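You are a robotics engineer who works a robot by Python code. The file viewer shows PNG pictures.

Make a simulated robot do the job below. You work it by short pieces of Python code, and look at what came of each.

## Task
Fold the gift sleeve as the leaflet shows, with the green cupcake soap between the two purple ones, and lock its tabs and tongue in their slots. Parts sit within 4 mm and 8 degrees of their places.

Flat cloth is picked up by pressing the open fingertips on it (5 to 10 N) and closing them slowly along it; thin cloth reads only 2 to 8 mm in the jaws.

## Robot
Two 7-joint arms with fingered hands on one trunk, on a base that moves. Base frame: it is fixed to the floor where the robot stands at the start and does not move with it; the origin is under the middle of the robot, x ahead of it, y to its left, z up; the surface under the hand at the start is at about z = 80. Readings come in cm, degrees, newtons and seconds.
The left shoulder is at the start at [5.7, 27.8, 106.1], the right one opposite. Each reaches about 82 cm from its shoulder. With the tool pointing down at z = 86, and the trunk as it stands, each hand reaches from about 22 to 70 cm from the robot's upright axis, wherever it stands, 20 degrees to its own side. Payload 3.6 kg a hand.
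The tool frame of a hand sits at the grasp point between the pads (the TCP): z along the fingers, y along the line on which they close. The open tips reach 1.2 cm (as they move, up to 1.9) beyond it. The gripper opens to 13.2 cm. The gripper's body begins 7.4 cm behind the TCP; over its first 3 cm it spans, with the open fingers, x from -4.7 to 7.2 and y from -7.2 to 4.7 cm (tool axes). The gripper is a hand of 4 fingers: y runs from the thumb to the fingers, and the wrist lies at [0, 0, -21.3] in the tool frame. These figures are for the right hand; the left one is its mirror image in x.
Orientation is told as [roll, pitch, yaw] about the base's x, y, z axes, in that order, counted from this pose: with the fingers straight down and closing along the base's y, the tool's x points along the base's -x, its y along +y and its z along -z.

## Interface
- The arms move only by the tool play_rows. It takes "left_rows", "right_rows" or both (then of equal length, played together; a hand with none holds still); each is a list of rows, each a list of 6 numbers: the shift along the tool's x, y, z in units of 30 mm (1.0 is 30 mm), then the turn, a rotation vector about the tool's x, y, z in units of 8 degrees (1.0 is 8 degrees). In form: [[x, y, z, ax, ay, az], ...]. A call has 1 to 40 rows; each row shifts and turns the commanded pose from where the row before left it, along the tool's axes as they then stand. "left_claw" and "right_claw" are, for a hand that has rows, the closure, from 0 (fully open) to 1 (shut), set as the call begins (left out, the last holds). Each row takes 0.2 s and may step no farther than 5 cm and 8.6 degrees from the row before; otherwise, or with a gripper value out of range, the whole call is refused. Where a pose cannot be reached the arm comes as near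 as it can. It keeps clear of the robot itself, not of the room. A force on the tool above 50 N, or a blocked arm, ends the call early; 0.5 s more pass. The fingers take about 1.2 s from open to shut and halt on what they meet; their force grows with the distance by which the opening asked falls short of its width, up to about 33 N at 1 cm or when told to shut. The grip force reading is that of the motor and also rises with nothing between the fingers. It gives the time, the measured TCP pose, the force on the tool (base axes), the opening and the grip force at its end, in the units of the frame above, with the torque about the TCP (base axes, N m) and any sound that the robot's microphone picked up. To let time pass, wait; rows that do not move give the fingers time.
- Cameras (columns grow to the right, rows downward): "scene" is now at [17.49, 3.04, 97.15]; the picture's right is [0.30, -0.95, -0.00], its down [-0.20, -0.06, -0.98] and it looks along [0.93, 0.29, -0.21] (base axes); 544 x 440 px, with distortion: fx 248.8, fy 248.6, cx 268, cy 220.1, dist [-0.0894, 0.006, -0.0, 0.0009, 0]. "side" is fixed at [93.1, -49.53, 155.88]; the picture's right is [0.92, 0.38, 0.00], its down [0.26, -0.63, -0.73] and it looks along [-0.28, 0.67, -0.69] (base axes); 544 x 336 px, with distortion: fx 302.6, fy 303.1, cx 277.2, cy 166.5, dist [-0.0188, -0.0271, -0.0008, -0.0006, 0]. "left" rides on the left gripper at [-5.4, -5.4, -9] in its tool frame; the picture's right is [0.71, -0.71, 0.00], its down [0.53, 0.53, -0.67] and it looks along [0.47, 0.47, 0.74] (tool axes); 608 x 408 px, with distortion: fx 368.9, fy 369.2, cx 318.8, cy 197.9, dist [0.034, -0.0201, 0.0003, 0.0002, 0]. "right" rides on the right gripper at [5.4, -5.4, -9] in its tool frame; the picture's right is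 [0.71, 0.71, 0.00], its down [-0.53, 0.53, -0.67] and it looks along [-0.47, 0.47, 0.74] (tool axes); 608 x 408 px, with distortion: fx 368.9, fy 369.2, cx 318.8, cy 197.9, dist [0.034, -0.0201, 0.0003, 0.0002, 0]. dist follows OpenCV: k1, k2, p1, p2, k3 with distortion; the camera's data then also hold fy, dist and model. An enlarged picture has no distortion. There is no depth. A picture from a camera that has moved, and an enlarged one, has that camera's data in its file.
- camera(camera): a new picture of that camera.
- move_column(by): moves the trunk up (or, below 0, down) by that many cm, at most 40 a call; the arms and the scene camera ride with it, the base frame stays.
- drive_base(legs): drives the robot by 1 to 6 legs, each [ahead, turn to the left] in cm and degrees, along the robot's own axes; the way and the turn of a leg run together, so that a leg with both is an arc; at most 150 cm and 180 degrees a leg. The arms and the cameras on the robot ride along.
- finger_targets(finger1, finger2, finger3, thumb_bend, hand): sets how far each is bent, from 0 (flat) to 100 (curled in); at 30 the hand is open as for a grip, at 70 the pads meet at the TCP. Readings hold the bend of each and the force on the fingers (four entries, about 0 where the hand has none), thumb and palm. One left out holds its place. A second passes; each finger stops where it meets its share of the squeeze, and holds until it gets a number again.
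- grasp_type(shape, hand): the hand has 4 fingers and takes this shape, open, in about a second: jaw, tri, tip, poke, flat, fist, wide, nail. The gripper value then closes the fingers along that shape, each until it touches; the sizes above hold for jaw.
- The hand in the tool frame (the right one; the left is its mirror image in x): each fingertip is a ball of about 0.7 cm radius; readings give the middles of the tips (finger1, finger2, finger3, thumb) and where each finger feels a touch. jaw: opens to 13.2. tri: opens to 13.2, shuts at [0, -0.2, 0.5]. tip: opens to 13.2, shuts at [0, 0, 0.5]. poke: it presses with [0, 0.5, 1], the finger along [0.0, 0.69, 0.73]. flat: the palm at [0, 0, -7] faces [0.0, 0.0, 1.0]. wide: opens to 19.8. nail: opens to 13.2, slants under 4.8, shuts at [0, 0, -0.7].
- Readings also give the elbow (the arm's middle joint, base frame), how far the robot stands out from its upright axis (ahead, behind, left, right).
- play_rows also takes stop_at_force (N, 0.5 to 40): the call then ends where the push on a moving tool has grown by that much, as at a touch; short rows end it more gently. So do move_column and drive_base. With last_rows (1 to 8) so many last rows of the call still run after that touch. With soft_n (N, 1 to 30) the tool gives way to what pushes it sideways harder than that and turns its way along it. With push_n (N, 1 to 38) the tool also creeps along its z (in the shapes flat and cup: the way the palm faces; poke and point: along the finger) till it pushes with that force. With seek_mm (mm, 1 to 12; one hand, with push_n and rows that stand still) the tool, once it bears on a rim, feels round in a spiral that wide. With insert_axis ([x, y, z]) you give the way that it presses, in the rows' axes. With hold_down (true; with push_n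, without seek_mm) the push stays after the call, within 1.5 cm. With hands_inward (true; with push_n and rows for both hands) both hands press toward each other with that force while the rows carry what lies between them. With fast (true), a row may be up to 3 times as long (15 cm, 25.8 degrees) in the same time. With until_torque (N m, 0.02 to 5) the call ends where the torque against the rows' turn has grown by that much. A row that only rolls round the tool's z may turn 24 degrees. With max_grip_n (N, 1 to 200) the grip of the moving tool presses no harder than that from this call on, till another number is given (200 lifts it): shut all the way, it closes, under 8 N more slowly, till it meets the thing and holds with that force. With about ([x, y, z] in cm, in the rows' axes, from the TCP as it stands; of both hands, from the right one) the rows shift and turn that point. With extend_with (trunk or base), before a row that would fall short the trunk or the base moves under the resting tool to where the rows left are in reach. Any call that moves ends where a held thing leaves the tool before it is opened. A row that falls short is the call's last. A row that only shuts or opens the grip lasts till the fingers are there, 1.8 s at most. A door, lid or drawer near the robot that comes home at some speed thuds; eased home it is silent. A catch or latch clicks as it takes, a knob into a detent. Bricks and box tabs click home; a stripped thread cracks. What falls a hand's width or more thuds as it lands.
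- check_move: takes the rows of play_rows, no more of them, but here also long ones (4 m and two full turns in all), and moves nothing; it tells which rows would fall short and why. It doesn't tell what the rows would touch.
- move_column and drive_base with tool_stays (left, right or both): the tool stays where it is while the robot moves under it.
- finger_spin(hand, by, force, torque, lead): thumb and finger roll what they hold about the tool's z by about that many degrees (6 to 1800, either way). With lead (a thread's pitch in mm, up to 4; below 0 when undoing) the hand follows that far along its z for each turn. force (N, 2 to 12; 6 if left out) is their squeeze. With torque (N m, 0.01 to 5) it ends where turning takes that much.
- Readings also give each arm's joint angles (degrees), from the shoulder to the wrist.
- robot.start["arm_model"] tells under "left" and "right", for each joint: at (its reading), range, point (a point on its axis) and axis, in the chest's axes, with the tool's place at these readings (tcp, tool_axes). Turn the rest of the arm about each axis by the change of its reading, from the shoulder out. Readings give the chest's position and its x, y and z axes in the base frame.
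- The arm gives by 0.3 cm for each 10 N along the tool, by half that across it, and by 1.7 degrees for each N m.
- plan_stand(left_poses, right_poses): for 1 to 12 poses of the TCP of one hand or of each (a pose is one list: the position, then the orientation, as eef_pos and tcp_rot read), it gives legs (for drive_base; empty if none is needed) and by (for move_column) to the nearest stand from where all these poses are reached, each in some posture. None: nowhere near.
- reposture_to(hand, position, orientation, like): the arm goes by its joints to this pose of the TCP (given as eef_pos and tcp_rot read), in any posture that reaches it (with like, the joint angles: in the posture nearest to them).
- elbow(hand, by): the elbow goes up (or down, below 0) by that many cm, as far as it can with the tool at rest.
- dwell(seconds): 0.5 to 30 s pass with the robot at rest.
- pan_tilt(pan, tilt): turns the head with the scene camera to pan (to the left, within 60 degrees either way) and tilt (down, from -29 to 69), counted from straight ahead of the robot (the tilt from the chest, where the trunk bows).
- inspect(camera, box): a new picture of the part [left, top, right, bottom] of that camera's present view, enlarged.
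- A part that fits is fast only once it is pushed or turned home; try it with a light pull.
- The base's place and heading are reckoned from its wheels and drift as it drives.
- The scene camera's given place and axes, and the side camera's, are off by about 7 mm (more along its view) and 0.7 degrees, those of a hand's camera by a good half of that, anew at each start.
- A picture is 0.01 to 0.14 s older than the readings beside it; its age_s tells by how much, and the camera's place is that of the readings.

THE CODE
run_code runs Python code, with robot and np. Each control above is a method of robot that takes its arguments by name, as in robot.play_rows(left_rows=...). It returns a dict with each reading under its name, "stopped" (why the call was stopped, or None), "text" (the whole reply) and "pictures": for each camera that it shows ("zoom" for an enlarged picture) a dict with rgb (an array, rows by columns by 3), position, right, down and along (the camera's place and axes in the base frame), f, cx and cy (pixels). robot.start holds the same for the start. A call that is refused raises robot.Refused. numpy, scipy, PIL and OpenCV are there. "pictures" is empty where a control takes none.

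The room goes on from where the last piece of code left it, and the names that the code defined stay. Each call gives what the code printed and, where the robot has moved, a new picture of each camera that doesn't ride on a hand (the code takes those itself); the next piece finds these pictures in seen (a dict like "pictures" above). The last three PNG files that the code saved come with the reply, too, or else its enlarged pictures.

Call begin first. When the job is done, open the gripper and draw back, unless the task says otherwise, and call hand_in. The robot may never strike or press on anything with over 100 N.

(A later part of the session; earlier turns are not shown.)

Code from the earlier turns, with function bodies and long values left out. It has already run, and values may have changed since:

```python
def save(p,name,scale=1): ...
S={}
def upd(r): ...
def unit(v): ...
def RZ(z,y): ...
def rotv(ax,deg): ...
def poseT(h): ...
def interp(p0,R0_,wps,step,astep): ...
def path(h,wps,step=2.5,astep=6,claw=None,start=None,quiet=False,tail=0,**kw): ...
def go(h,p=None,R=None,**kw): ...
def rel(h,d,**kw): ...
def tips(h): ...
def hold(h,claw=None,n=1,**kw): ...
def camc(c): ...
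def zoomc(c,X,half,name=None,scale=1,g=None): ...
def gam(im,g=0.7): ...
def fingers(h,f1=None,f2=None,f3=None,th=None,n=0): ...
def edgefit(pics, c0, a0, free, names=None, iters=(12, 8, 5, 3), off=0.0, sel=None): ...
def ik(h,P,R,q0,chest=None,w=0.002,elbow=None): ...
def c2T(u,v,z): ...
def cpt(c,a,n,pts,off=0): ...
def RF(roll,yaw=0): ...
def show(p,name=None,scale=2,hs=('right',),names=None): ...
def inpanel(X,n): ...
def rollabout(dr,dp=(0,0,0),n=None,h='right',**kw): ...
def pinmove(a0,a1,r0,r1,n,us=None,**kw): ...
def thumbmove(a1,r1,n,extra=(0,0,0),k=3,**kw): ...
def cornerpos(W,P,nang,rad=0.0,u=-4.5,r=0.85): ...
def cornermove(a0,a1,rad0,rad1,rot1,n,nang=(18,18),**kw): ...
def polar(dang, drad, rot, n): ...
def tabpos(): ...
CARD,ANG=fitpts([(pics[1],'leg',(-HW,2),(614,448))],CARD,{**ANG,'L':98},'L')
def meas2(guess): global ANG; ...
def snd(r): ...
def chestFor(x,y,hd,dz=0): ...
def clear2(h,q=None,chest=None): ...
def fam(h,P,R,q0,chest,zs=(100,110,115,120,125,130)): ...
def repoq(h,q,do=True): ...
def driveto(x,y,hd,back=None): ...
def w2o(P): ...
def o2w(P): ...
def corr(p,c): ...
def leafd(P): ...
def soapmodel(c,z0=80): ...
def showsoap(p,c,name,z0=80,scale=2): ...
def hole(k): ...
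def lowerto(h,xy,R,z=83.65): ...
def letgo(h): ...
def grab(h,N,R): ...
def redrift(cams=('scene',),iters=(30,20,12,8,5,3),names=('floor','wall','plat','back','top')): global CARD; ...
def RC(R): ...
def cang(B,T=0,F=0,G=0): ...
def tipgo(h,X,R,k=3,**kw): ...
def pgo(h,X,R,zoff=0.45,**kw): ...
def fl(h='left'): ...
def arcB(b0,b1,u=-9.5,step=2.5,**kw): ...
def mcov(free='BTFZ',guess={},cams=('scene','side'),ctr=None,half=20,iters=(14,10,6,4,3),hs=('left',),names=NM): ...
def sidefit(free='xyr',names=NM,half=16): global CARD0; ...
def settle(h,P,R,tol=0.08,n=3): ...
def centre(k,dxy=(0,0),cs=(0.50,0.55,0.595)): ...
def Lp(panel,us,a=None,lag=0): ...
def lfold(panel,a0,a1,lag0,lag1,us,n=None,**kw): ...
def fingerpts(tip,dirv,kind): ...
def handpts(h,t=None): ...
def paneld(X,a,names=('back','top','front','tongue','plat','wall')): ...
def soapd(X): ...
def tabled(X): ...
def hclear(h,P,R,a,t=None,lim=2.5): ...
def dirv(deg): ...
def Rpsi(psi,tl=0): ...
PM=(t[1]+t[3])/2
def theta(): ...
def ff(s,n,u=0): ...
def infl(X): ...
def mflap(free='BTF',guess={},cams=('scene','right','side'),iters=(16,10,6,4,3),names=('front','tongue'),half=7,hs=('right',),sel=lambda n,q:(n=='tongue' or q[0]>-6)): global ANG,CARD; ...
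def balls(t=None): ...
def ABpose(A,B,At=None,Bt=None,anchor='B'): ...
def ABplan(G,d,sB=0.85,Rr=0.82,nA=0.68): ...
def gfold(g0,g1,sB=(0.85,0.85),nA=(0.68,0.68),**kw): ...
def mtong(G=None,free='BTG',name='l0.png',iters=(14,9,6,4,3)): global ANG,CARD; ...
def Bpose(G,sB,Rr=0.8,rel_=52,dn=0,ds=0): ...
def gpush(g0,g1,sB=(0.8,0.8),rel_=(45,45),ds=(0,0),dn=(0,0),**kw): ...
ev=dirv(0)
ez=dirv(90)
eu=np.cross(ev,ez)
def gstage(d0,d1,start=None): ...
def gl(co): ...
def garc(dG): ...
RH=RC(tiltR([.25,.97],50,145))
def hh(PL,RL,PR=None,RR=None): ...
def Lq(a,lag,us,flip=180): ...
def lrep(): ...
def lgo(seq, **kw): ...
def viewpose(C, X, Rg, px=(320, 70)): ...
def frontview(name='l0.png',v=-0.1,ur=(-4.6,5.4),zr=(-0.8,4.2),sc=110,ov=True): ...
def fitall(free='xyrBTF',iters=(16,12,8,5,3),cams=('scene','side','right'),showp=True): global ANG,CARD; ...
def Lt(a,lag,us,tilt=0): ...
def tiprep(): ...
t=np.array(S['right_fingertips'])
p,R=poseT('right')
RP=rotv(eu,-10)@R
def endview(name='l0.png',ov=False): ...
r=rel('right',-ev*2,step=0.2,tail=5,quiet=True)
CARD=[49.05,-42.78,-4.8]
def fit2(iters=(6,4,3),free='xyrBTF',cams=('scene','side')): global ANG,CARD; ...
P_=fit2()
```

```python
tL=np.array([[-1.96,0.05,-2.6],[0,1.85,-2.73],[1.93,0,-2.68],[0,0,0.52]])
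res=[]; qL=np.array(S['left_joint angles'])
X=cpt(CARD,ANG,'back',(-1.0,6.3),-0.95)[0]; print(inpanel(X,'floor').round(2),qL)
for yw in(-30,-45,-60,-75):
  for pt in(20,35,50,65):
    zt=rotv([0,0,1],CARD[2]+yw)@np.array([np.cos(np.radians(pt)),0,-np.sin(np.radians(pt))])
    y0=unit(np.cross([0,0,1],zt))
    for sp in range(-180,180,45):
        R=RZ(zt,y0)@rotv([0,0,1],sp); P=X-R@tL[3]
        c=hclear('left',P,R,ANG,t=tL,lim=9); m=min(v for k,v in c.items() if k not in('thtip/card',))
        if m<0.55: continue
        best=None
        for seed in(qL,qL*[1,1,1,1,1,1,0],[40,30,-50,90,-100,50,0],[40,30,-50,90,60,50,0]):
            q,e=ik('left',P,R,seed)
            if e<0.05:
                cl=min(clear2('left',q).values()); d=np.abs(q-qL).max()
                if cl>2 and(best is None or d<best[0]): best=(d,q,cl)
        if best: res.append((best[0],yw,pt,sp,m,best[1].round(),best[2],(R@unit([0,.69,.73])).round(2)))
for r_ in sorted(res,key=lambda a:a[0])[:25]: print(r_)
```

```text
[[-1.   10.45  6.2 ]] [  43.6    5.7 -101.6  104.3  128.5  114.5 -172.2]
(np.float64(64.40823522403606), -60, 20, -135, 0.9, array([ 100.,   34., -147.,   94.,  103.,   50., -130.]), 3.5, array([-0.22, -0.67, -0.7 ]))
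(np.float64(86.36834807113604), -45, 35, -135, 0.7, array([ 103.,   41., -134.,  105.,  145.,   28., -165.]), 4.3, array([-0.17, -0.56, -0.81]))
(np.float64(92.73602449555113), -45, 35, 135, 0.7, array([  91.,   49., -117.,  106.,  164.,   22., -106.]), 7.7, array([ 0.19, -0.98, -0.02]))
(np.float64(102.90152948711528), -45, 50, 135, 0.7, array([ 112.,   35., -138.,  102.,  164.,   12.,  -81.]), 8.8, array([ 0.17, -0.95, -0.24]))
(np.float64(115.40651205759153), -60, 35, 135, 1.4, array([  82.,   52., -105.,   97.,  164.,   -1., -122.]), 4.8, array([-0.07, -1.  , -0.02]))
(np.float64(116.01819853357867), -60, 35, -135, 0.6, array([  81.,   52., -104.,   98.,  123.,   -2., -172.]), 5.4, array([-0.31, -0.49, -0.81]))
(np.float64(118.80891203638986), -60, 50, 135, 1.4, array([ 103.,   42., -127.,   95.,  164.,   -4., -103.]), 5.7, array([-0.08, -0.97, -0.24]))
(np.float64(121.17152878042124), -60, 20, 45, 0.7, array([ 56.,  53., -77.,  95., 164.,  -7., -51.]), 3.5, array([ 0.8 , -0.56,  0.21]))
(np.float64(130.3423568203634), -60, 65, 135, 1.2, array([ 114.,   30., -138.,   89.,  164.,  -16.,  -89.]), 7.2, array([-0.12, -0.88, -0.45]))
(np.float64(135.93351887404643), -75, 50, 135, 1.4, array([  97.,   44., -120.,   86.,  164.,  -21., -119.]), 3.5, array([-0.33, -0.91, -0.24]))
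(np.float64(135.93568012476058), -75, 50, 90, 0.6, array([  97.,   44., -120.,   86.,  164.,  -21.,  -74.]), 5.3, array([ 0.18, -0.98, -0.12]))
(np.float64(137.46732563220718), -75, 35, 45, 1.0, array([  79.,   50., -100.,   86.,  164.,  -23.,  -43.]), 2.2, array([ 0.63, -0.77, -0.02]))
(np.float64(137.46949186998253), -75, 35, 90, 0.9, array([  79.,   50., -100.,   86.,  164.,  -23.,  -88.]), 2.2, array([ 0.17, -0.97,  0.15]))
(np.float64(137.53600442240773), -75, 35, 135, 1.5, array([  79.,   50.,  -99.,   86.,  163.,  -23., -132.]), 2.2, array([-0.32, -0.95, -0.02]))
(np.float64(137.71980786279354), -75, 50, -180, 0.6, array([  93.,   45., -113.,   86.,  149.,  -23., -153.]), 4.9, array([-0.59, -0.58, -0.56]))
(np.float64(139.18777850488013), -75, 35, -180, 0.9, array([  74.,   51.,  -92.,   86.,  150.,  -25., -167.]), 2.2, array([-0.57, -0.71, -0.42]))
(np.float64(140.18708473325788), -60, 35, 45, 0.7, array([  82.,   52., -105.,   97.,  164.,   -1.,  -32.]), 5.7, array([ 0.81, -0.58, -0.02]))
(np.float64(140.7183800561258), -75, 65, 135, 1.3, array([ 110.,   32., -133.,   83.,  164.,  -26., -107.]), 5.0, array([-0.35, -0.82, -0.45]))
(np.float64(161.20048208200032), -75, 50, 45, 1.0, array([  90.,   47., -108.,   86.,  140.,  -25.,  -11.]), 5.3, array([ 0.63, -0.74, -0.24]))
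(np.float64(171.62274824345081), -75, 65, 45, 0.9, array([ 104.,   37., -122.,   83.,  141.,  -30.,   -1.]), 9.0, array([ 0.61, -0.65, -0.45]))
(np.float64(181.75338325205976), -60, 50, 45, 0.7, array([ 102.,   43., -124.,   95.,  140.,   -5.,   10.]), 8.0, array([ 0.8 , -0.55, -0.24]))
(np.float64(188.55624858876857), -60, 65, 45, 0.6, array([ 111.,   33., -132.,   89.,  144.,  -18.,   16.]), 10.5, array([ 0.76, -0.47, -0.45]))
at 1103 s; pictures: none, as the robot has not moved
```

```python
tP=np.array([[-2.0,0.07,-2.73],[-0.02,1.07,0.51],[1.86,-0.04,-2.78],[0.07,0.04,0.13]])
def Lg(a,lag,us,flip=0,tilt=0,spin=0,n=0):
    X,R=Lp('front',us,a,lag-flip); X=cpt(CARD,a,'front',us,n)[0]; sg=-1 if flip else 1
    R=R@rotv([1,0,0],tilt*sg)@rotv([0,1,0],spin*sg); return X-R@PM,R
RHp=(c2T(-3.5,1.5,2.9)-RH@np.array(S['right_fingertips'][3]),RH)
for flip in(0,180):
  for us in((-9.35,2.88),(-9.6,3.7),(-9.8,3.7)):
    for F,tilt,spin in((128,11,0),(145,0,0),(145,10,0),(145,10,15),(145,10,-15)):
        a=cang(52,60,F,91); P,R=Lg(a,27,us,flip,tilt,spin)
        q,e=ik('left',P,R,np.array([52,22,-88,114,141,105,-168+flip]))
        print(flip,us,F,tilt,spin,{n:round(float(paneld(P+Q@R.T,a,('top','back')).min()-r),2) for n,(Q,r) in handpts('left',tP).items() if n in(('th','thtip') if not flip else ('f2','f2tip'))+('f3','f1')},q.round(),round(e,1),paneld(cpt(CARD,a,'tongue',[(0,1.25)]),a,('top','back')).round(1))
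```

```text
0 (-9.35, 2.88) 128 11 0 {'f1': 3.06, 'f3': 1.11, 'th': -0.01, 'thtip': 0.93} [  54.   21.  -90.  114.  142.  114. -172.] 0.0 [4.2]
0 (-9.35, 2.88) 145 0 0 {'f1': 1.15, 'f3': 0.8, 'th': -0.84, 'thtip': 0.29} [  68.   28. -106.  120.  151.  112. -172.] 0.0 [2.6]
0 (-9.35, 2.88) 145 10 0 {'f1': 1.52, 'f3': 1.08, 'th': -0.7, 'thtip': 0.26} [  65.   24. -103.  114.  150.  115. -172.] 1.7 [2.6]
0 (-9.35, 2.88) 145 10 15 {'f1': 0.88, 'f3': 1.58, 'th': -0.71, 'thtip': 0.25} [  61.   23. -107.  105.  132.  115. -172.] 1.3 [2.6]
0 (-9.35, 2.88) 145 10 -15 {'f1': 2.07, 'f3': 0.89, 'th': -0.75, 'thtip': 0.27} [  66.   25.  -96.  119.  164.  115. -172.] 2.1 [2.6]
0 (-9.6, 3.7) 128 11 0 {'f1': 3.76, 'f3': 1.33, 'th': 0.68, 'thtip': 1.58} [  53.   20.  -90.  112.  141.  113. -172.] 0.0 [4.2]
0 (-9.6, 3.7) 145 0 0 {'f1': 1.68, 'f3': 0.98, 'th': -0.55, 'thtip': 0.76} [  67.   27. -106.  119.  150.  111. -172.] 0.0 [2.6]
0 (-9.6, 3.7) 145 10 0 {'f1': 2.06, 'f3': 1.3, 'th': -0.19, 'thtip': 0.73} [  64.   23. -103.  113.  149.  115. -172.] 1.7 [2.6]
0 (-9.6, 3.7) 145 10 15 {'f1': 0.87, 'f3': 1.99, 'th': -0.19, 'thtip': 0.72} [  60.   22. -107.  103.  131.  115. -172.] 1.2 [2.6]
0 (-9.6, 3.7) 145 10 -15 {'f1': 2.59, 'f3': 0.82, 'th': -0.25, 'thtip': 0.74} [  65.   24.  -97.  118.  164.  115. -172.] 2.0 [2.6]
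0 (-9.8, 3.7) 128 11 0 {'f1': 3.82, 'f3': 1.45, 'th': 0.75, 'thtip': 1.58} [  53.   20.  -90.  113.  141.  114. -172.] 0.0 [4.2]
0 (-9.8, 3.7) 145 0 0 {'f1': 1.79, 'f3': 1.12, 'th': -0.43, 'thtip': 0.76} [  67.   27. -106.  119.  150.  112. -172.] 0.0 [2.6]
0 (-9.8, 3.7) 145 10 0 {'f1': 2.15, 'f3': 1.42, 'th': -0.07, 'thtip': 0.73} [  64.   24. -103.  113.  149.  115. -172.] 1.8 [2.6]
0 (-9.8, 3.7) 145 10 15 {'f1': 1.04, 'f3': 2.14, 'th': -0.06, 'thtip': 0.72} [  60.   22. -107.  103.  131.  115. -172.] 1.3 [2.6]
0 (-9.8, 3.7) 145 10 -15 {'f1': 2.72, 'f3': 0.89, 'th': -0.11, 'thtip': 0.74} [  65.   25.  -97.  119.  164.  115. -172.] 2.0 [2.6]
180 (-9.35, 2.88) 128 11 0 {'f1': 1.66, 'f2': -0.21, 'f2tip': 0.6, 'f3': 3.69} [ 53.  20. -88. 112. 140. 113.   6.] 0.0 [4.2]
180 (-9.35, 2.88) 145 0 0 {'f1': 1.35, 'f2': -0.89, 'f2tip': -0.06, 'f3': 1.86} [ 58.  28. -96. 119. 142. 105.  -3.] 0.0 [2.6]
180 (-9.35, 2.88) 145 10 0 {'f1': 1.63, 'f2': -0.84, 'f2tip': -0.08, 'f3': 2.19} [ 56.  21. -94. 112. 141. 114.  -5.] 0.0 [2.6]
180 (-9.35, 2.88) 145 10 15 {'f1': 2.04, 'f2': -0.81, 'f2tip': -0.08, 'f3': 1.21} [  56.   21. -101.  104.  127.  113.   -0.] 0.0 [2.6]
180 (-9.35, 2.88) 145 10 -15 {'f1': 1.49, 'f2': -0.87, 'f2tip': -0.07, 'f3': 2.59} [ 54.  21. -83. 117. 154. 115. -12.] 0.0 [2.6]
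180 (-9.6, 3.7) 128 11 0 {'f1': 1.92, 'f2': 0.48, 'f2tip': 1.25, 'f3': 4.38} [ 52.  19. -89. 111. 140. 113.   7.] 0.0 [4.2]
180 (-9.6, 3.7) 145 0 0 {'f1': 1.6, 'f2': -0.73, 'f2tip': 0.41, 'f3': 2.39} [ 57.  27. -97. 118. 141. 105.  -2.] 0.0 [2.6]
180 (-9.6, 3.7) 145 10 0 {'f1': 1.89, 'f2': -0.35, 'f2tip': 0.39, 'f3': 2.72} [ 55.  21. -95. 111. 140. 114.  -4.] 0.0 [2.6]
180 (-9.6, 3.7) 145 10 15 {'f1': 2.46, 'f2': -0.33, 'f2tip': 0.39, 'f3': 1.1} [  55.   20. -101.  102.  126.  113.    1.] 0.0 [2.6]
180 (-9.6, 3.7) 145 10 -15 {'f1': 1.53, 'f2': -0.4, 'f2tip': 0.4, 'f3': 3.13} [ 53.  20. -84. 116. 154. 115. -11.] 0.0 [2.6]
180 (-9.8, 3.7) 128 11 0 {'f1': 2.01, 'f2': 0.57, 'f2tip': 1.25, 'f3': 4.44} [ 52.  19. -89. 111. 140. 113.   7.] 0.0 [4.2]
180 (-9.8, 3.7) 145 0 0 {'f1': 1.71, 'f2': -0.55, 'f2tip': 0.41, 'f3': 2.47} [ 57.  27. -97. 118. 141. 106.  -2.] 0.0 [2.6]
180 (-9.8, 3.7) 145 10 0 {'f1': 1.98, 'f2': -0.28, 'f2tip': 0.39, 'f3': 2.79} [ 55.  21. -95. 111. 140. 114.  -4.] 0.0 [2.6]
180 (-9.8, 3.7) 145 10 15 {'f1': 2.59, 'f2': -0.27, 'f2tip': 0.39, 'f3': 1.24} [  55.   20. -102.  103.  126.  113.    0.] 0.0 [2.6]
180 (-9.8, 3.7) 145 10 -15 {'f1': 1.57, 'f2': -0.33, 'f2tip': 0.4, 'f3': 3.23} [ 53.  20. -83. 116. 153. 115. -11.] 0.0 [2.6]
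at 1103 s; pictures: none, as the robot has not moved
```

```python
PV,RV=viewpose(c2T(7,-16,1.3),c2T(1,0,1),Rpsi(165)@rotv([0,0,1],105),px=(320,70))
r=go('right',PV,RV,step=1.5,tail=1,quiet=True)
tO=np.array(S['left_fingertips']); print(tO)
for us in((-9.35,2.85),(-9.7,2.2),(-9.7,2.6),(-9.8,1.9)):
  for spin in(0,8,-8):
    o=[]
    for a,lag in((dict(ANG),0),(cang(90,90,88,91),2)):
        P,R=Lg(a,lag,us,0,0,spin); c=hclear('left',P,R,a,t=tO,lim=3); o.append({k:c.get(k) for k in('f1/card','f3/card','f1/table','th/soap','thtip/soap')})
    print(us,spin,R[:,2].round(2),o,ik('left',P,R,S['left_joint angles'])[0].round())
```

```text
[[-2.    0.07 -2.73]
 [ 0.05  1.96  0.58]
 [ 1.86 -0.04 -2.78]
 [-0.01 -1.2   0.31]]
(-9.35, 2.85) 0 [ 1.   -0.08  0.  ] [{'f1/card': 0.1, 'f3/card': 0.4, 'f1/table': 1.2, 'th/soap': 0.7, 'thtip/soap': 0.7}, {'f1/card': 0.1, 'f3/card': 0.4, 'f1/table': 1.2, 'th/soap': 1.0, 'thtip/soap': 0.9}] [  50.   10.  -95.   94.  137.   99. -167.]
(-9.35, 2.85) 8 [ 0.99 -0.08  0.14] [{'f1/card': -0.4, 'f3/card': 0.7, 'f1/table': 0.6, 'th/soap': 0.6, 'thtip/soap': 0.7}, {'f1/card': -0.4, 'f3/card': 0.7, 'f1/table': 0.5, 'th/soap': 0.9, 'thtip/soap': 0.9}] [  50.    8.  -98.   88.  130.  101. -163.]
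(-9.35, 2.85) -8 [ 0.99 -0.08 -0.14] [{'f1/card': 0.7, 'f3/card': 0.2, 'f1/table': 1.9, 'th/soap': 0.8, 'thtip/soap': 0.7}, {'f1/card': 0.7, 'f3/card': 0.2, 'f1/table': 1.8, 'th/soap': 1.1, 'thtip/soap': 0.9}] [  50.   11.  -90.   99.  144.   98. -172.]
(-9.7, 2.2) 0 [ 1.   -0.08  0.  ] [{'f1/card': 0.5, 'f3/card': 1.0, 'f1/table': 1.9, 'th/soap': 1.3, 'thtip/soap': 1.1}, {'f1/card': 0.5, 'f3/card': 1.1, 'f1/table': 1.8, 'th/soap': 1.5, 'thtip/soap': 1.4}] [  50.   10.  -94.   96.  137.  100. -168.]
(-9.7, 2.2) 8 [ 0.99 -0.08  0.14] [{'f1/card': -0.1, 'f3/card': 1.2, 'f1/table': 1.2, 'th/soap': 1.3, 'thtip/soap': 1.1}, {'f1/card': -0.1, 'f3/card': 1.3, 'f1/table': 1.2, 'th/soap': 1.5, 'thtip/soap': 1.4}] [  50.    8.  -98.   90.  130.  102. -164.]
(-9.7, 2.2) -8 [ 0.99 -0.08 -0.14] [{'f1/card': 1.0, 'f3/card': 0.9, 'f1/table': 2.5, 'th/soap': 1.3, 'thtip/soap': 1.1}, {'f1/card': 1.0, 'f3/card': 0.9, 'f1/table': 2.4, 'th/soap': 1.6, 'thtip/soap': 1.3}] [  51.   11.  -91.  101.  145.  100. -172.]
(-9.7, 2.6) 0 [ 1.   -0.08  0.  ] [{'f1/card': 0.5, 'f3/card': 0.8, 'f1/table': 1.7, 'th/soap': 1.1, 'thtip/soap': 1.0}, {'f1/card': 0.5, 'f3/card': 0.8, 'f1/table': 1.6, 'th/soap': 1.4, 'thtip/soap': 1.2}] [  50.   10.  -95.   95.  137.  100. -168.]
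(-9.7, 2.6) 8 [ 0.99 -0.08  0.14] [{'f1/card': -0.1, 'f3/card': 1.1, 'f1/table': 1.0, 'th/soap': 1.0, 'thtip/soap': 1.0}, {'f1/card': -0.1, 'f3/card': 1.1, 'f1/table': 1.0, 'th/soap': 1.3, 'thtip/soap': 1.2}] [  50.    8.  -98.   89.  130.  101. -163.]
(-9.7, 2.6) -8 [ 0.99 -0.08 -0.14] [{'f1/card': 1.0, 'f3/card': 0.6, 'f1/table': 2.3, 'th/soap': 1.2, 'thtip/soap': 1.0}, {'f1/card': 1.0, 'f3/card': 0.6, 'f1/table': 2.2, 'th/soap': 1.4, 'thtip/soap': 1.2}] [  50.   11.  -91.  100.  145.   99. -172.]
(-9.8, 1.9) 0 [ 1.   -0.08  0.  ] [{'f1/card': 0.6, 'f3/card': 1.3, 'f1/table': 2.1, 'th/soap': 1.5, 'thtip/soap': 1.3}, {'f1/card': 0.6, 'f3/card': 1.3, 'f1/table': 2.0, 'th/soap': 1.7, 'thtip/soap': 1.6}] [  50.   10.  -94.   96.  137.  100. -169.]
(-9.8, 1.9) 8 [ 0.99 -0.08  0.14] [{'f1/card': 0.0, 'f3/card': 1.4, 'f1/table': 1.5, 'th/soap': 1.4, 'thtip/soap': 1.3}, {'f1/card': 0.0, 'f3/card': 1.5, 'f1/table': 1.4, 'th/soap': 1.7, 'thtip/soap': 1.6}] [  50.    8.  -98.   90.  130.  102. -164.]
(-9.8, 1.9) -8 [ 0.99 -0.08 -0.14] [{'f1/card': 1.1, 'f3/card': 1.2, 'f1/table': 2.8, 'th/soap': 1.5, 'thtip/soap': 1.2}, {'f1/card': 1.1, 'f3/card': 1.2, 'f1/table': 2.7, 'th/soap': 1.8, 'thtip/soap': 1.5}] [  51.   11.  -91.  101.  146.  100. -172.]
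at 1104 s; pictures: scene, side
```

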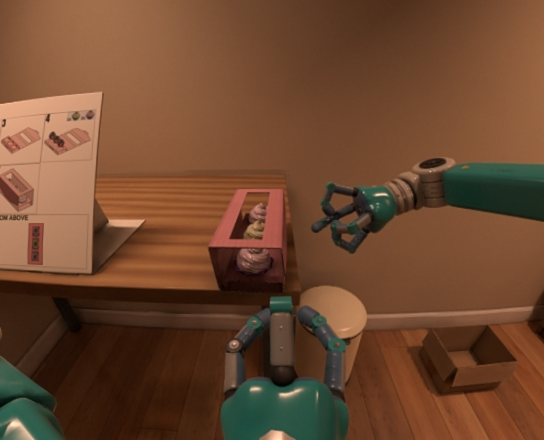

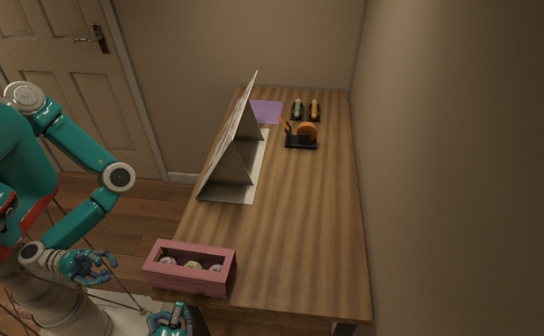

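```python
PUS=np.array([-9.6,2.3,0.15]); SP=-6
P,R=Lg(ANG,0,PUS[:2],0,0,SP,PUS[2])
r=path('left',[(P-eu*4,R)],step=1.5,tail=1)
r=path('left',[(P,R)],step=0.4,tail=2,stop_at_force=2); print(S['left_joint angles'],S['left_finger forces'])
z=zoomc('side',cpt(CARD,ANG,'front',PUS[:2])[0],6); show(z,'l0.png',hs=('left',),names=('front','top','wall'))
z=zoomc('scene',cpt(CARD,ANG,'front',PUS[:2])[0],7); show(z,'l1.png',hs=('left',),names=('front','top','wall'))
```

```text
left p [ 35.23 -40.7   85.45] z [ 0.99 -0.1  -0.1 ] y [-0.08 -0.99  0.15] F [ 0.01 -0.32 -0.7 ] w 2.28 ff [0.0, 0.1, 0.0, 0.0, 0.1, 0.0]
left p [ 39.36 -40.99  85.22] z [ 0.99 -0.1  -0.1 ] y [-0.08 -0.99  0.15] F [-0.15 -0.16 -0.7 ] w 2.28 ff [0.0, 0.1, 0.0, 0.0, 0.0, 0.0]
[47.3, 12.5, -89.4, 101.1, 139.8, 97.0, -165.0] [0.0, 0.1, 0.0, 0.0, 0.0, 0.0]
at 1108 s; pictures: scene, side, l0.png, l1.png
```

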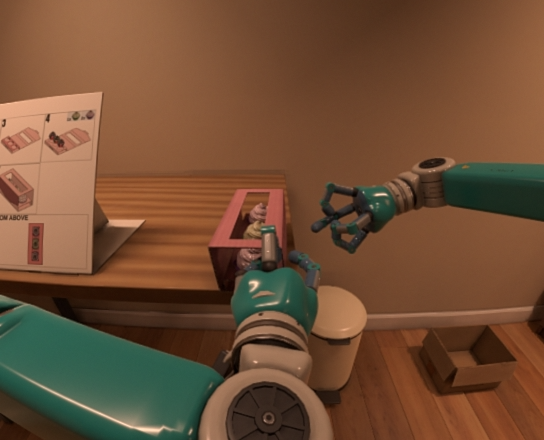

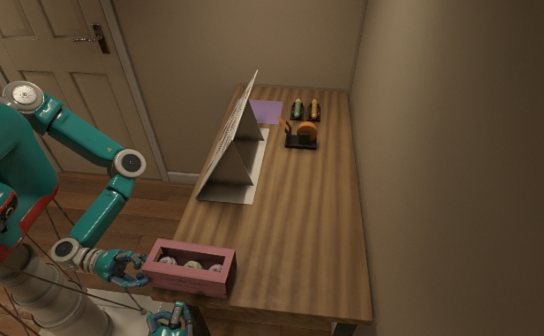

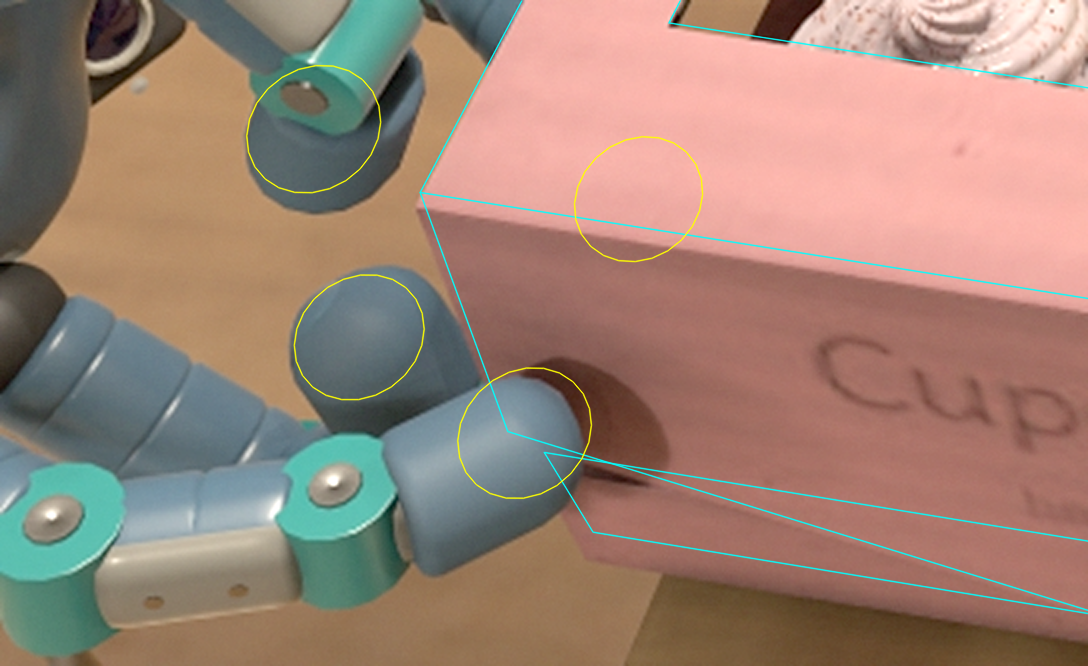

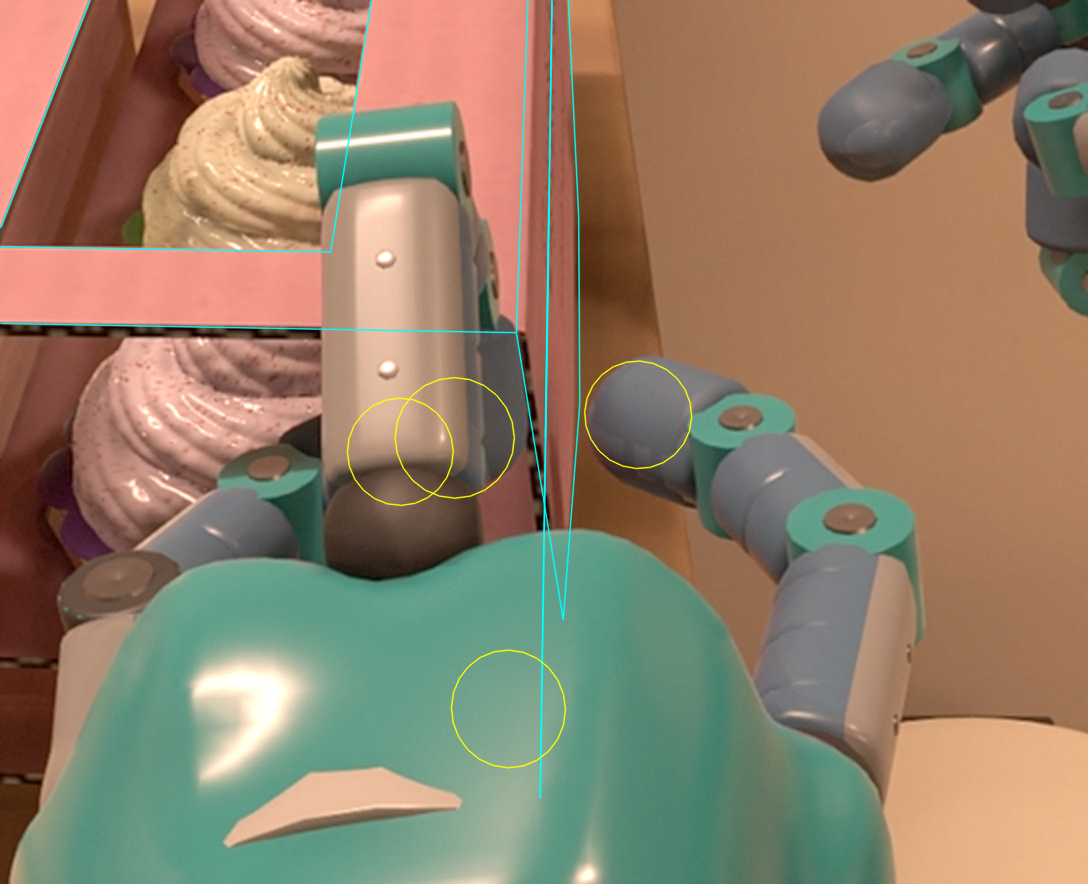

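```python
r=rel('left',-ev*0.2,step=0.1,tail=1,quiet=True)
r=fingers('left',None,68,None,72); print(snd(r))
r=fingers('left',None,82,None,78); print(snd(r),fl())
t_=np.array(S['left_fingertips']); PM=(t_[1]+t_[3])/2; print(PM)
CARD[1]-=0.1
P_=fitall(iters=(6,4,3),showp=False); lrep(); tiprep()
show(P_['scene'],'l1.png',hs=('left',),names=('top','front','back','wall','tongue'))
z=frontview(ov=False)
```

```text
left bend [77.0, 69.0, 76.0, 70.0] tips [[-2.0, 0.07, -2.73], [0.09, 0.98, 0.56], [1.86, -0.04, -2.78], [-0.01, -0.22, -0.16]] ff [0.0, 3.0, 0.1, 0.0, 2.9, 0.1]
[]
left bend [77.0, 70.0, 76.0, 88.0] tips [[-2.0, 0.07, -2.73], [0.02, 0.74, 0.43], [1.86, -0.04, -2.78], [0.05, 1.41, -1.29]] ff [0.0, 0.1, 0.0, 0.0, 0.1, 0.1]
[] [ 0.13 -0.24  0.09]
[ 0.04  1.07 -0.43]
fit [ 49.09 -42.56  -4.45] {'W': 90.5, 'P': 89.0, 'L': 90.5, 'Z': 0.0, 'B': 86.7, 'T': 91.4, 'F': 82.6, 'G': 91.0} n 268 med 1.67
pinch [[-10.44   2.29  -0.45]] (9.0, 'thtip', 'f2') dR [ 1.   5.8 -1.4]
tongue tip [[0.   0.41 1.2 ]] hinge [[ 0.   -0.77  1.37]]
at 1112 s; pictures: scene, side, l1.png, l0.png
```

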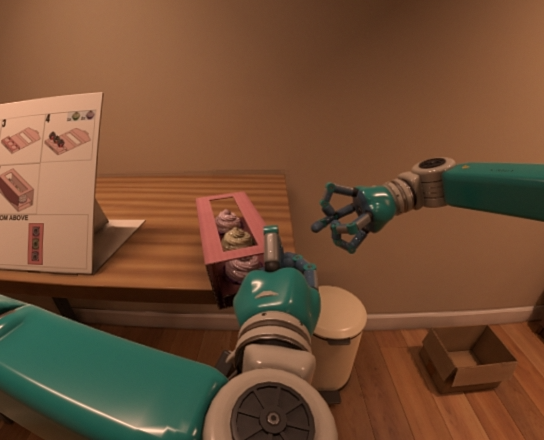

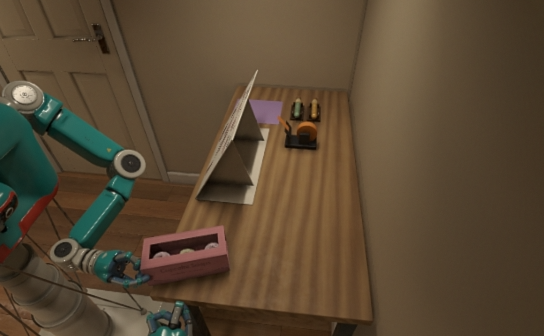

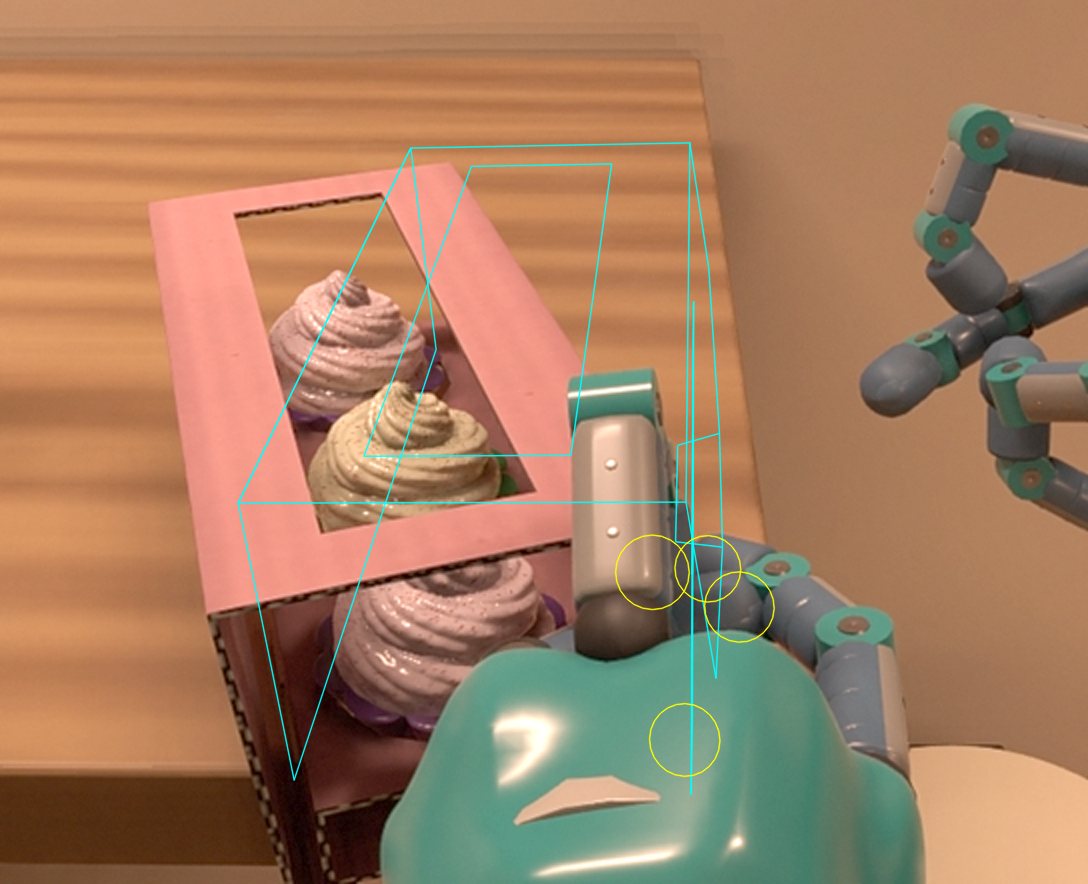

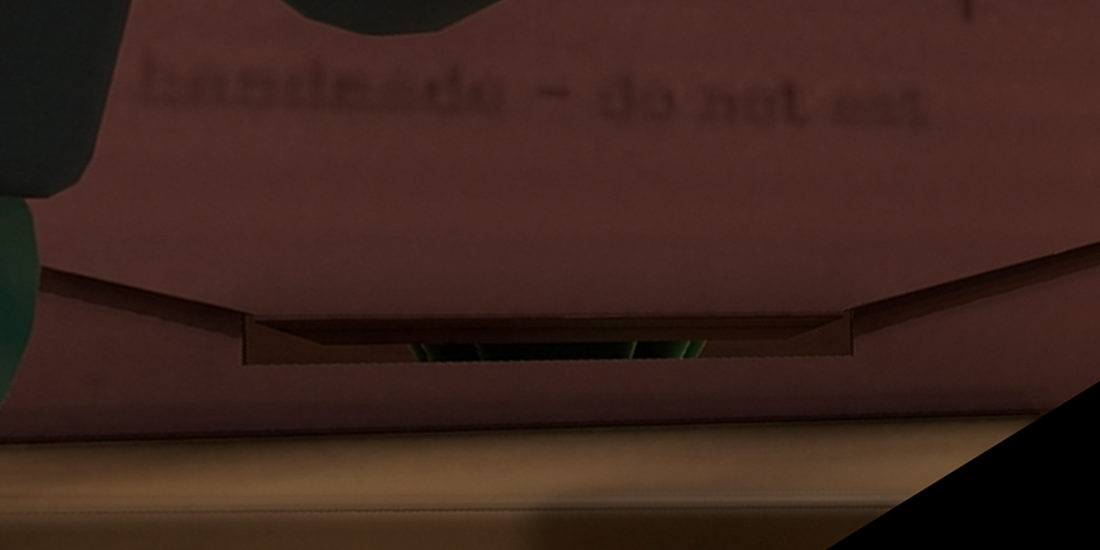

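```python
CARD=[48.7,-38.5,19.0]; ANG.update(B=85,T=94,F=82)
P_=fitall(free='xyr',iters=(40,30,20,12),showp=False,cams=('scene','side'))
P_=fitall(iters=(10,6,4,3)); tiprep()
print(inpanel(tips('left'),'front').round(2))
print([c2T(u,v,0).round(1) for u,v in((-10.62,0),(-10.62,9),(10.62,9),(10.62,0),(0,4.5),(-6.82,4.5))])
```

```text
fit [ 48.51 -38.84  16.42] {'W': 90.5, 'P': 89.0, 'L': 90.5, 'Z': 0.0, 'B': 85.0, 'T': 94.0, 'F': 82.0, 'G': 91.0} n 454 med 1.04
fit [ 48.57 -39.05  16.3 ] {'W': 90.5, 'P': 89.0, 'L': 90.5, 'Z': 0.0, 'B': 83.3, 'T': 95.1, 'F': 81.5, 'G': 91.0} n 517 med 0.51
tongue tip [[-0.    0.76  1.12]] hinge [[-0.   -0.42  1.31]]
[[-12.51   3.87   1.24]
 [ -9.54   2.41  -0.64]
 [-11.94   0.05   1.09]
 [-11.36   2.1   -0.66]]
[array([ 38.4, -42. ,  80.1]), array([ 35.8, -33.4,  80.1]), array([ 56.2, -27.4,  80.1]), array([ 58.8, -36.1,  80.1]), array([ 47.3, -34.7,  80.1]), array([ 40.8, -36.6,  80.1])]
at 1112 s; pictures: l0.png, l1.png, l2.png
```

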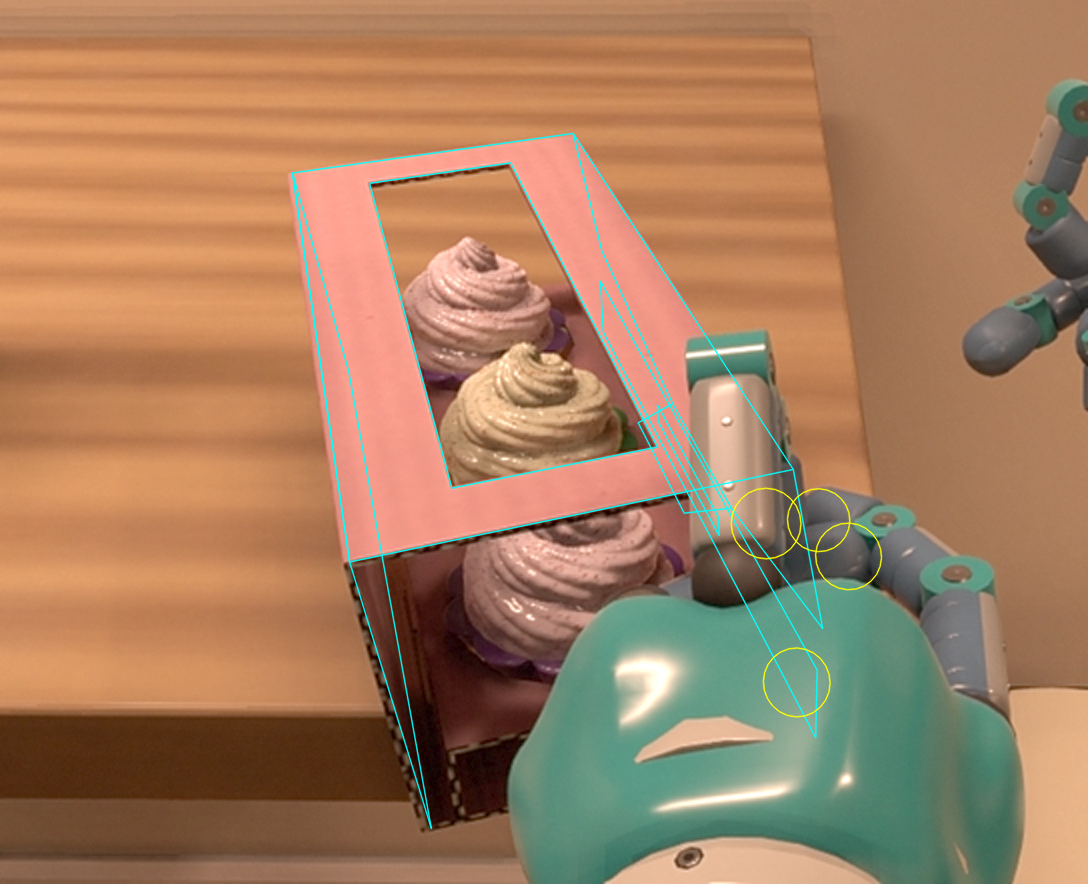

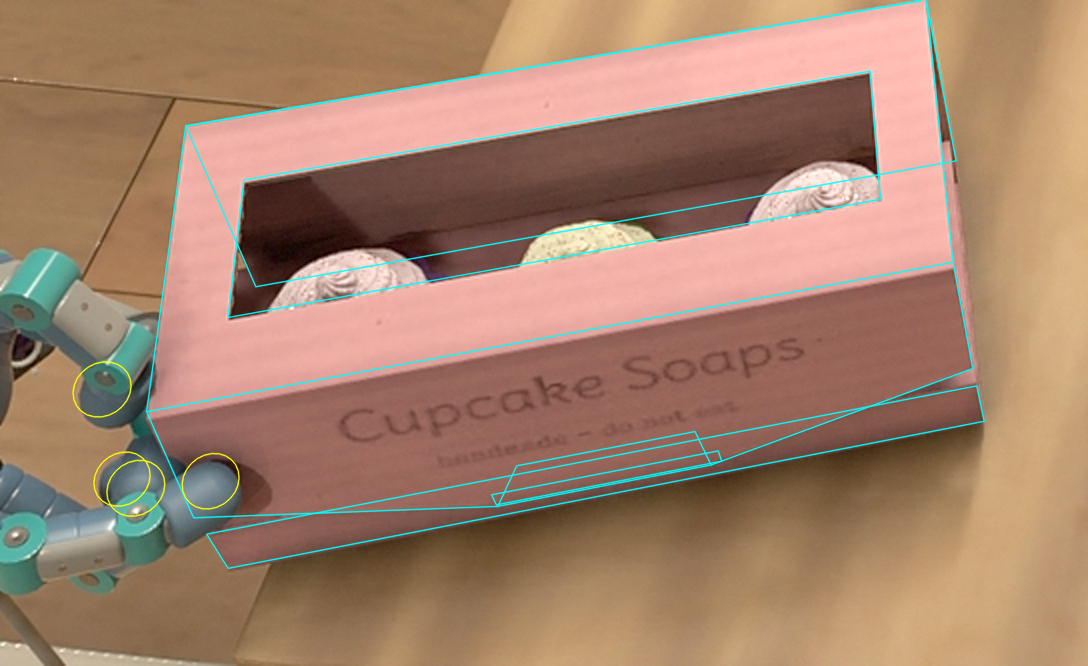

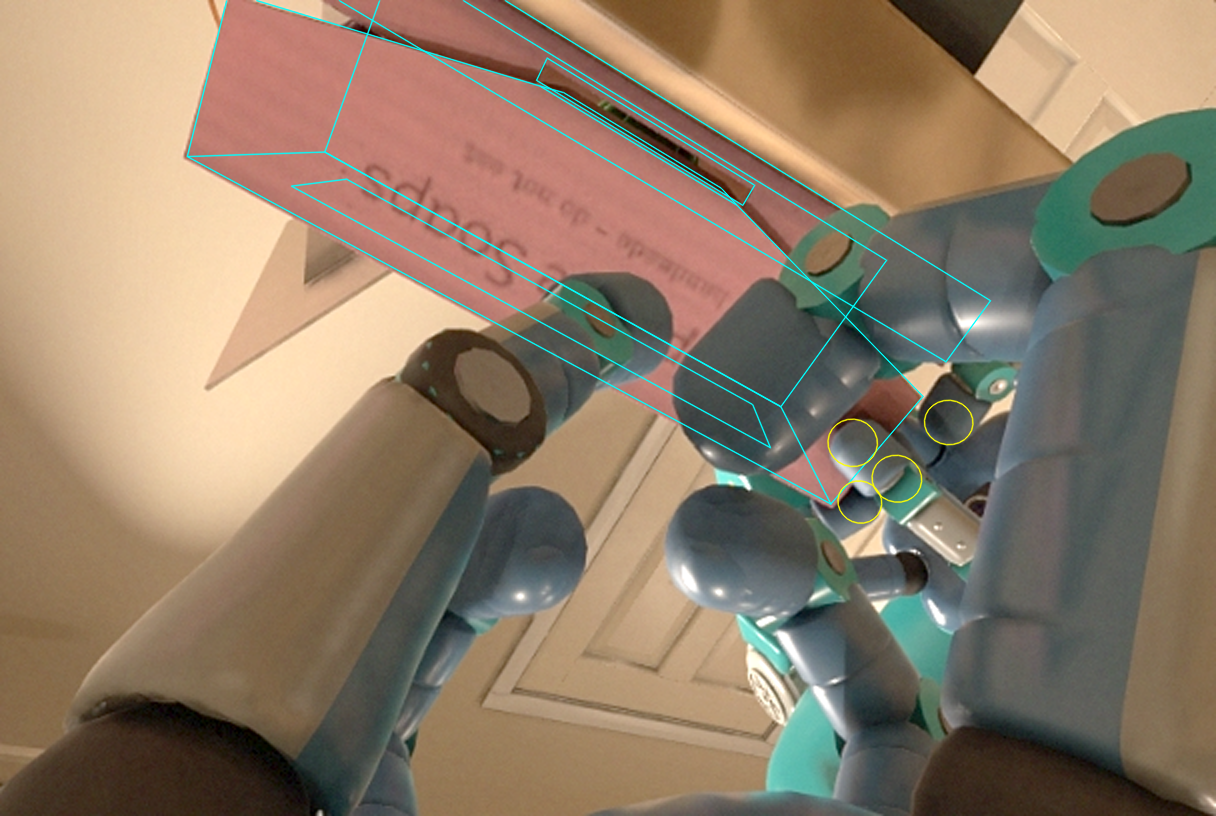

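```python
def axes():
    global eu,ev
    ev=dirv(0); eu=np.cross(ev,ez)
axes(); PM=np.array([0.03,0.41,0.35])
r=rel('left',-eu*2-ev*0.6,step=0.3,quiet=True)
r=rel('left',-eu*5,step=1.0,tail=1)
upd(robot.grasp_type(shape='jaw',hand='left')); upd(robot.grasp_type(shape='poke',hand='left')); hold('left',n=2); print(S['left_fingertips'])
tL=np.array(S['left_fingertips']); X0=c2T(-11.4,8.65,1.3); print(X0)
for rl in(-90,-135,-45,0):
  for pt in(15,25):
    R=rotv([0,0,1],4)@rotv([0,1,0],pt)@RF(rl); P=X0-R@tL[3]
    C0=list(CARD); c1=hclear('left',P,R,ANG,lim=2); CARD=[50.06,-38.9,-3]; X1=c2T(-11.4,8.65,1.3); c2=hclear('left',X1-R@tL[3],R,ANG,lim=2); CARD=C0
    print(rl,pt,R[:,2].round(2),(R@unit([0,.69,.73])).round(2),ik('left',P,R,S['left_joint angles']+np.array([0,0,0,0,0,0,170+rl]))[0].round(),c1,c2)
print(X1)
```

```text
left p [ 32.65 -43.66  85.36] z [ 0.99 -0.1  -0.1 ] y [-0.08 -0.99  0.15] F [-0.61 -0.65 -0.1 ] w 1.23 ff [0.0, 0.1, 0.1, 0.0, 0.0, 0.0]
[[-1.93, -0.01, -2.69], [0.03, 2.0, -2.74], [1.88, 0.02, -2.77], [0.03, 0.03, 0.57]]
[ 35.2  -33.94  81.4 ]
-90 15 [ 0.96  0.07 -0.26] [0.88 0.06 0.48] [ 39.  17. -89. 110. 141. 107. -85.] {'f2/card': 1.4, 'th/card': 1.1, 'thtip/card': 0.1} {'f1/card': 1.8, 'f2/card': 1.6, 'th/card': 1.2, 'th/table': 1.1, 'thtip/card': 0.1, 'thtip/table': 0.6}
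-90 25 [ 0.9   0.06 -0.42] [0.95 0.07 0.32] [ 38.  18. -83. 115. 151. 106. -89.] {'f2/card': 0.8, 'f2tip/card': 1.9, 'th/card': 1.3, 'thtip/card': 0.1} {'f1/card': 1.7, 'f2/card': 0.9, 'th/card': 1.3, 'th/table': 1.3, 'thtip/card': 0.2, 'thtip/table': 0.6}
-135 15 [ 0.96  0.07 -0.26] [ 0.86 -0.43  0.28] [  39.   17.  -89.  110.  141.  107. -130.] {'f3/card': 2.0, 'th/card': 1.0, 'thtip/card': 0.0} {'th/card': 1.2, 'th/table': 1.2, 'thtip/card': 0.1, 'thtip/table': 0.6}
-135 25 [ 0.9   0.06 -0.42] [ 0.9  -0.42  0.13] [  38.   18.  -83.  115.  151.  106. -134.] {'f3/card': 1.5, 'th/card': 1.0, 'thtip/card': 0.1} {'f2/card': 1.6, 'f3/card': 1.9, 'th/card': 1.2, 'th/table': 1.4, 'thtip/card': 0.1, 'thtip/table': 0.7}
-45 15 [ 0.96  0.07 -0.26] [0.79 0.54 0.28] [ 39.  17. -89. 110. 141. 107. -40.] {'f2/card': 1.9, 'th/card': 1.4, 'thtip/card': 0.2} {'th/card': 1.4, 'th/table': 1.1, 'thtip/card': 0.2, 'thtip/table': 0.7}
-45 25 [ 0.9   0.06 -0.42] [0.83 0.54 0.13] [ 38.  18. -83. 115. 151. 106. -44.] {'f2/card': 1.4, 'th/card': 1.5, 'thtip/card': 0.2} {'f1/card': 1.6, 'f2/card': 1.8, 'th/card': 1.3, 'th/table': 1.2, 'thtip/card': 0.2, 'thtip/table': 0.7}
0 15 [ 0.96  0.07 -0.26] [ 0.65  0.73 -0.19] [ 39.  17. -89. 110. 141. 107.   5.] {'f1/card': 1.4, 'th/card': 1.1, 'thtip/card': 0.2} {'f1/card': 1.6, 'th/card': 0.8, 'th/table': 1.4, 'thtip/card': 0.2, 'thtip/table': 0.8}
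0 25 [ 0.9   0.06 -0.42] [ 0.61  0.73 -0.31] [ 38.  18. -83. 115. 151. 106.   1.] {'f1/card': 0.8, 'f1tip/card': 1.9, 'th/card': 1.0, 'thtip/card': 0.2} {'f1/card': 0.9, 'th/card': 0.7, 'th/table': 1.5, 'thtip/card': 0.2, 'thtip/table': 0.8}
[ 39.13 -29.67  81.4 ]
at 1118 s; pictures: scene, side
```

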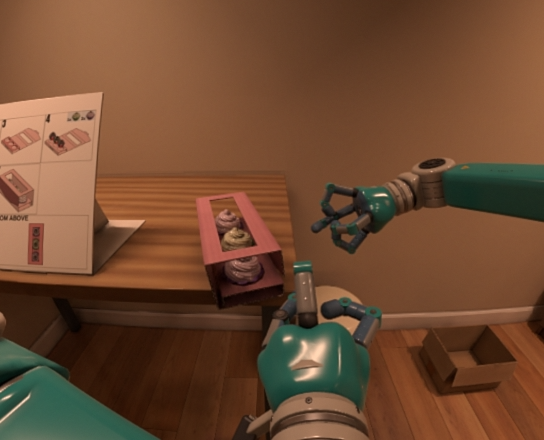

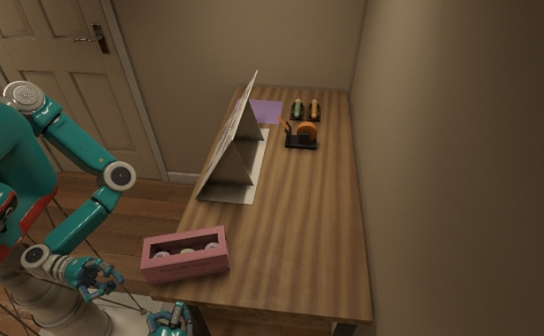

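```python
P_=fitall(free='xyr',iters=(6,4,3),showp=False,cams=('scene','side')); axes()
RB=rotv([0,0,1],4)@rotv([0,1,0],15)@RF(-45); X0=c2T(-11.4,8.7,1.35)
p,R=poseT('left'); W=[(p+[-2,0,0],R),(np.array([30.5,-38,84]),RB),(X0-eu*1.5-RB@tL[3],RB)]
print(min(min(hclear('left',P,Q,ANG,lim=50).values()) for P,Q in interp(p,R,W,1,8)),min(hh(P,Q)[0] for P,Q in interp(p,R,W,1,8)))
r=path('left',W,step=1.5,astep=7,tail=2); print(S['left_joint angles'])
z=zoomc('side',X0,7); show(z,'l0.png',hs=('left',),names=('back','leg','plat'))
p=camc('left'); show(p,'l1.png',hs=('left',),names=('back','leg','plat'))
```

```text
fit [ 48.58 -38.98  16.05] {'W': 90.5, 'P': 89.0, 'L': 90.5, 'Z': 0.0, 'B': 83.3, 'T': 95.1, 'F': 81.5, 'G': 91.0} n 410 med 0.47
1.6 13.6
left p [ 33.23 -34.34  81.55] z [ 0.96  0.06 -0.26] y [0.14 0.72 0.68] F [-0.28 -0.23 -0.3 ] w 0.0 ff [0.1, 0.0, 0.0, 0.0, 0.1, 0.0]
[9.7, 10.5, -67.9, 110.6, 118.4, 83.0, -60.9]
at 1123 s; pictures: scene, side, l0.png, l1.png
```

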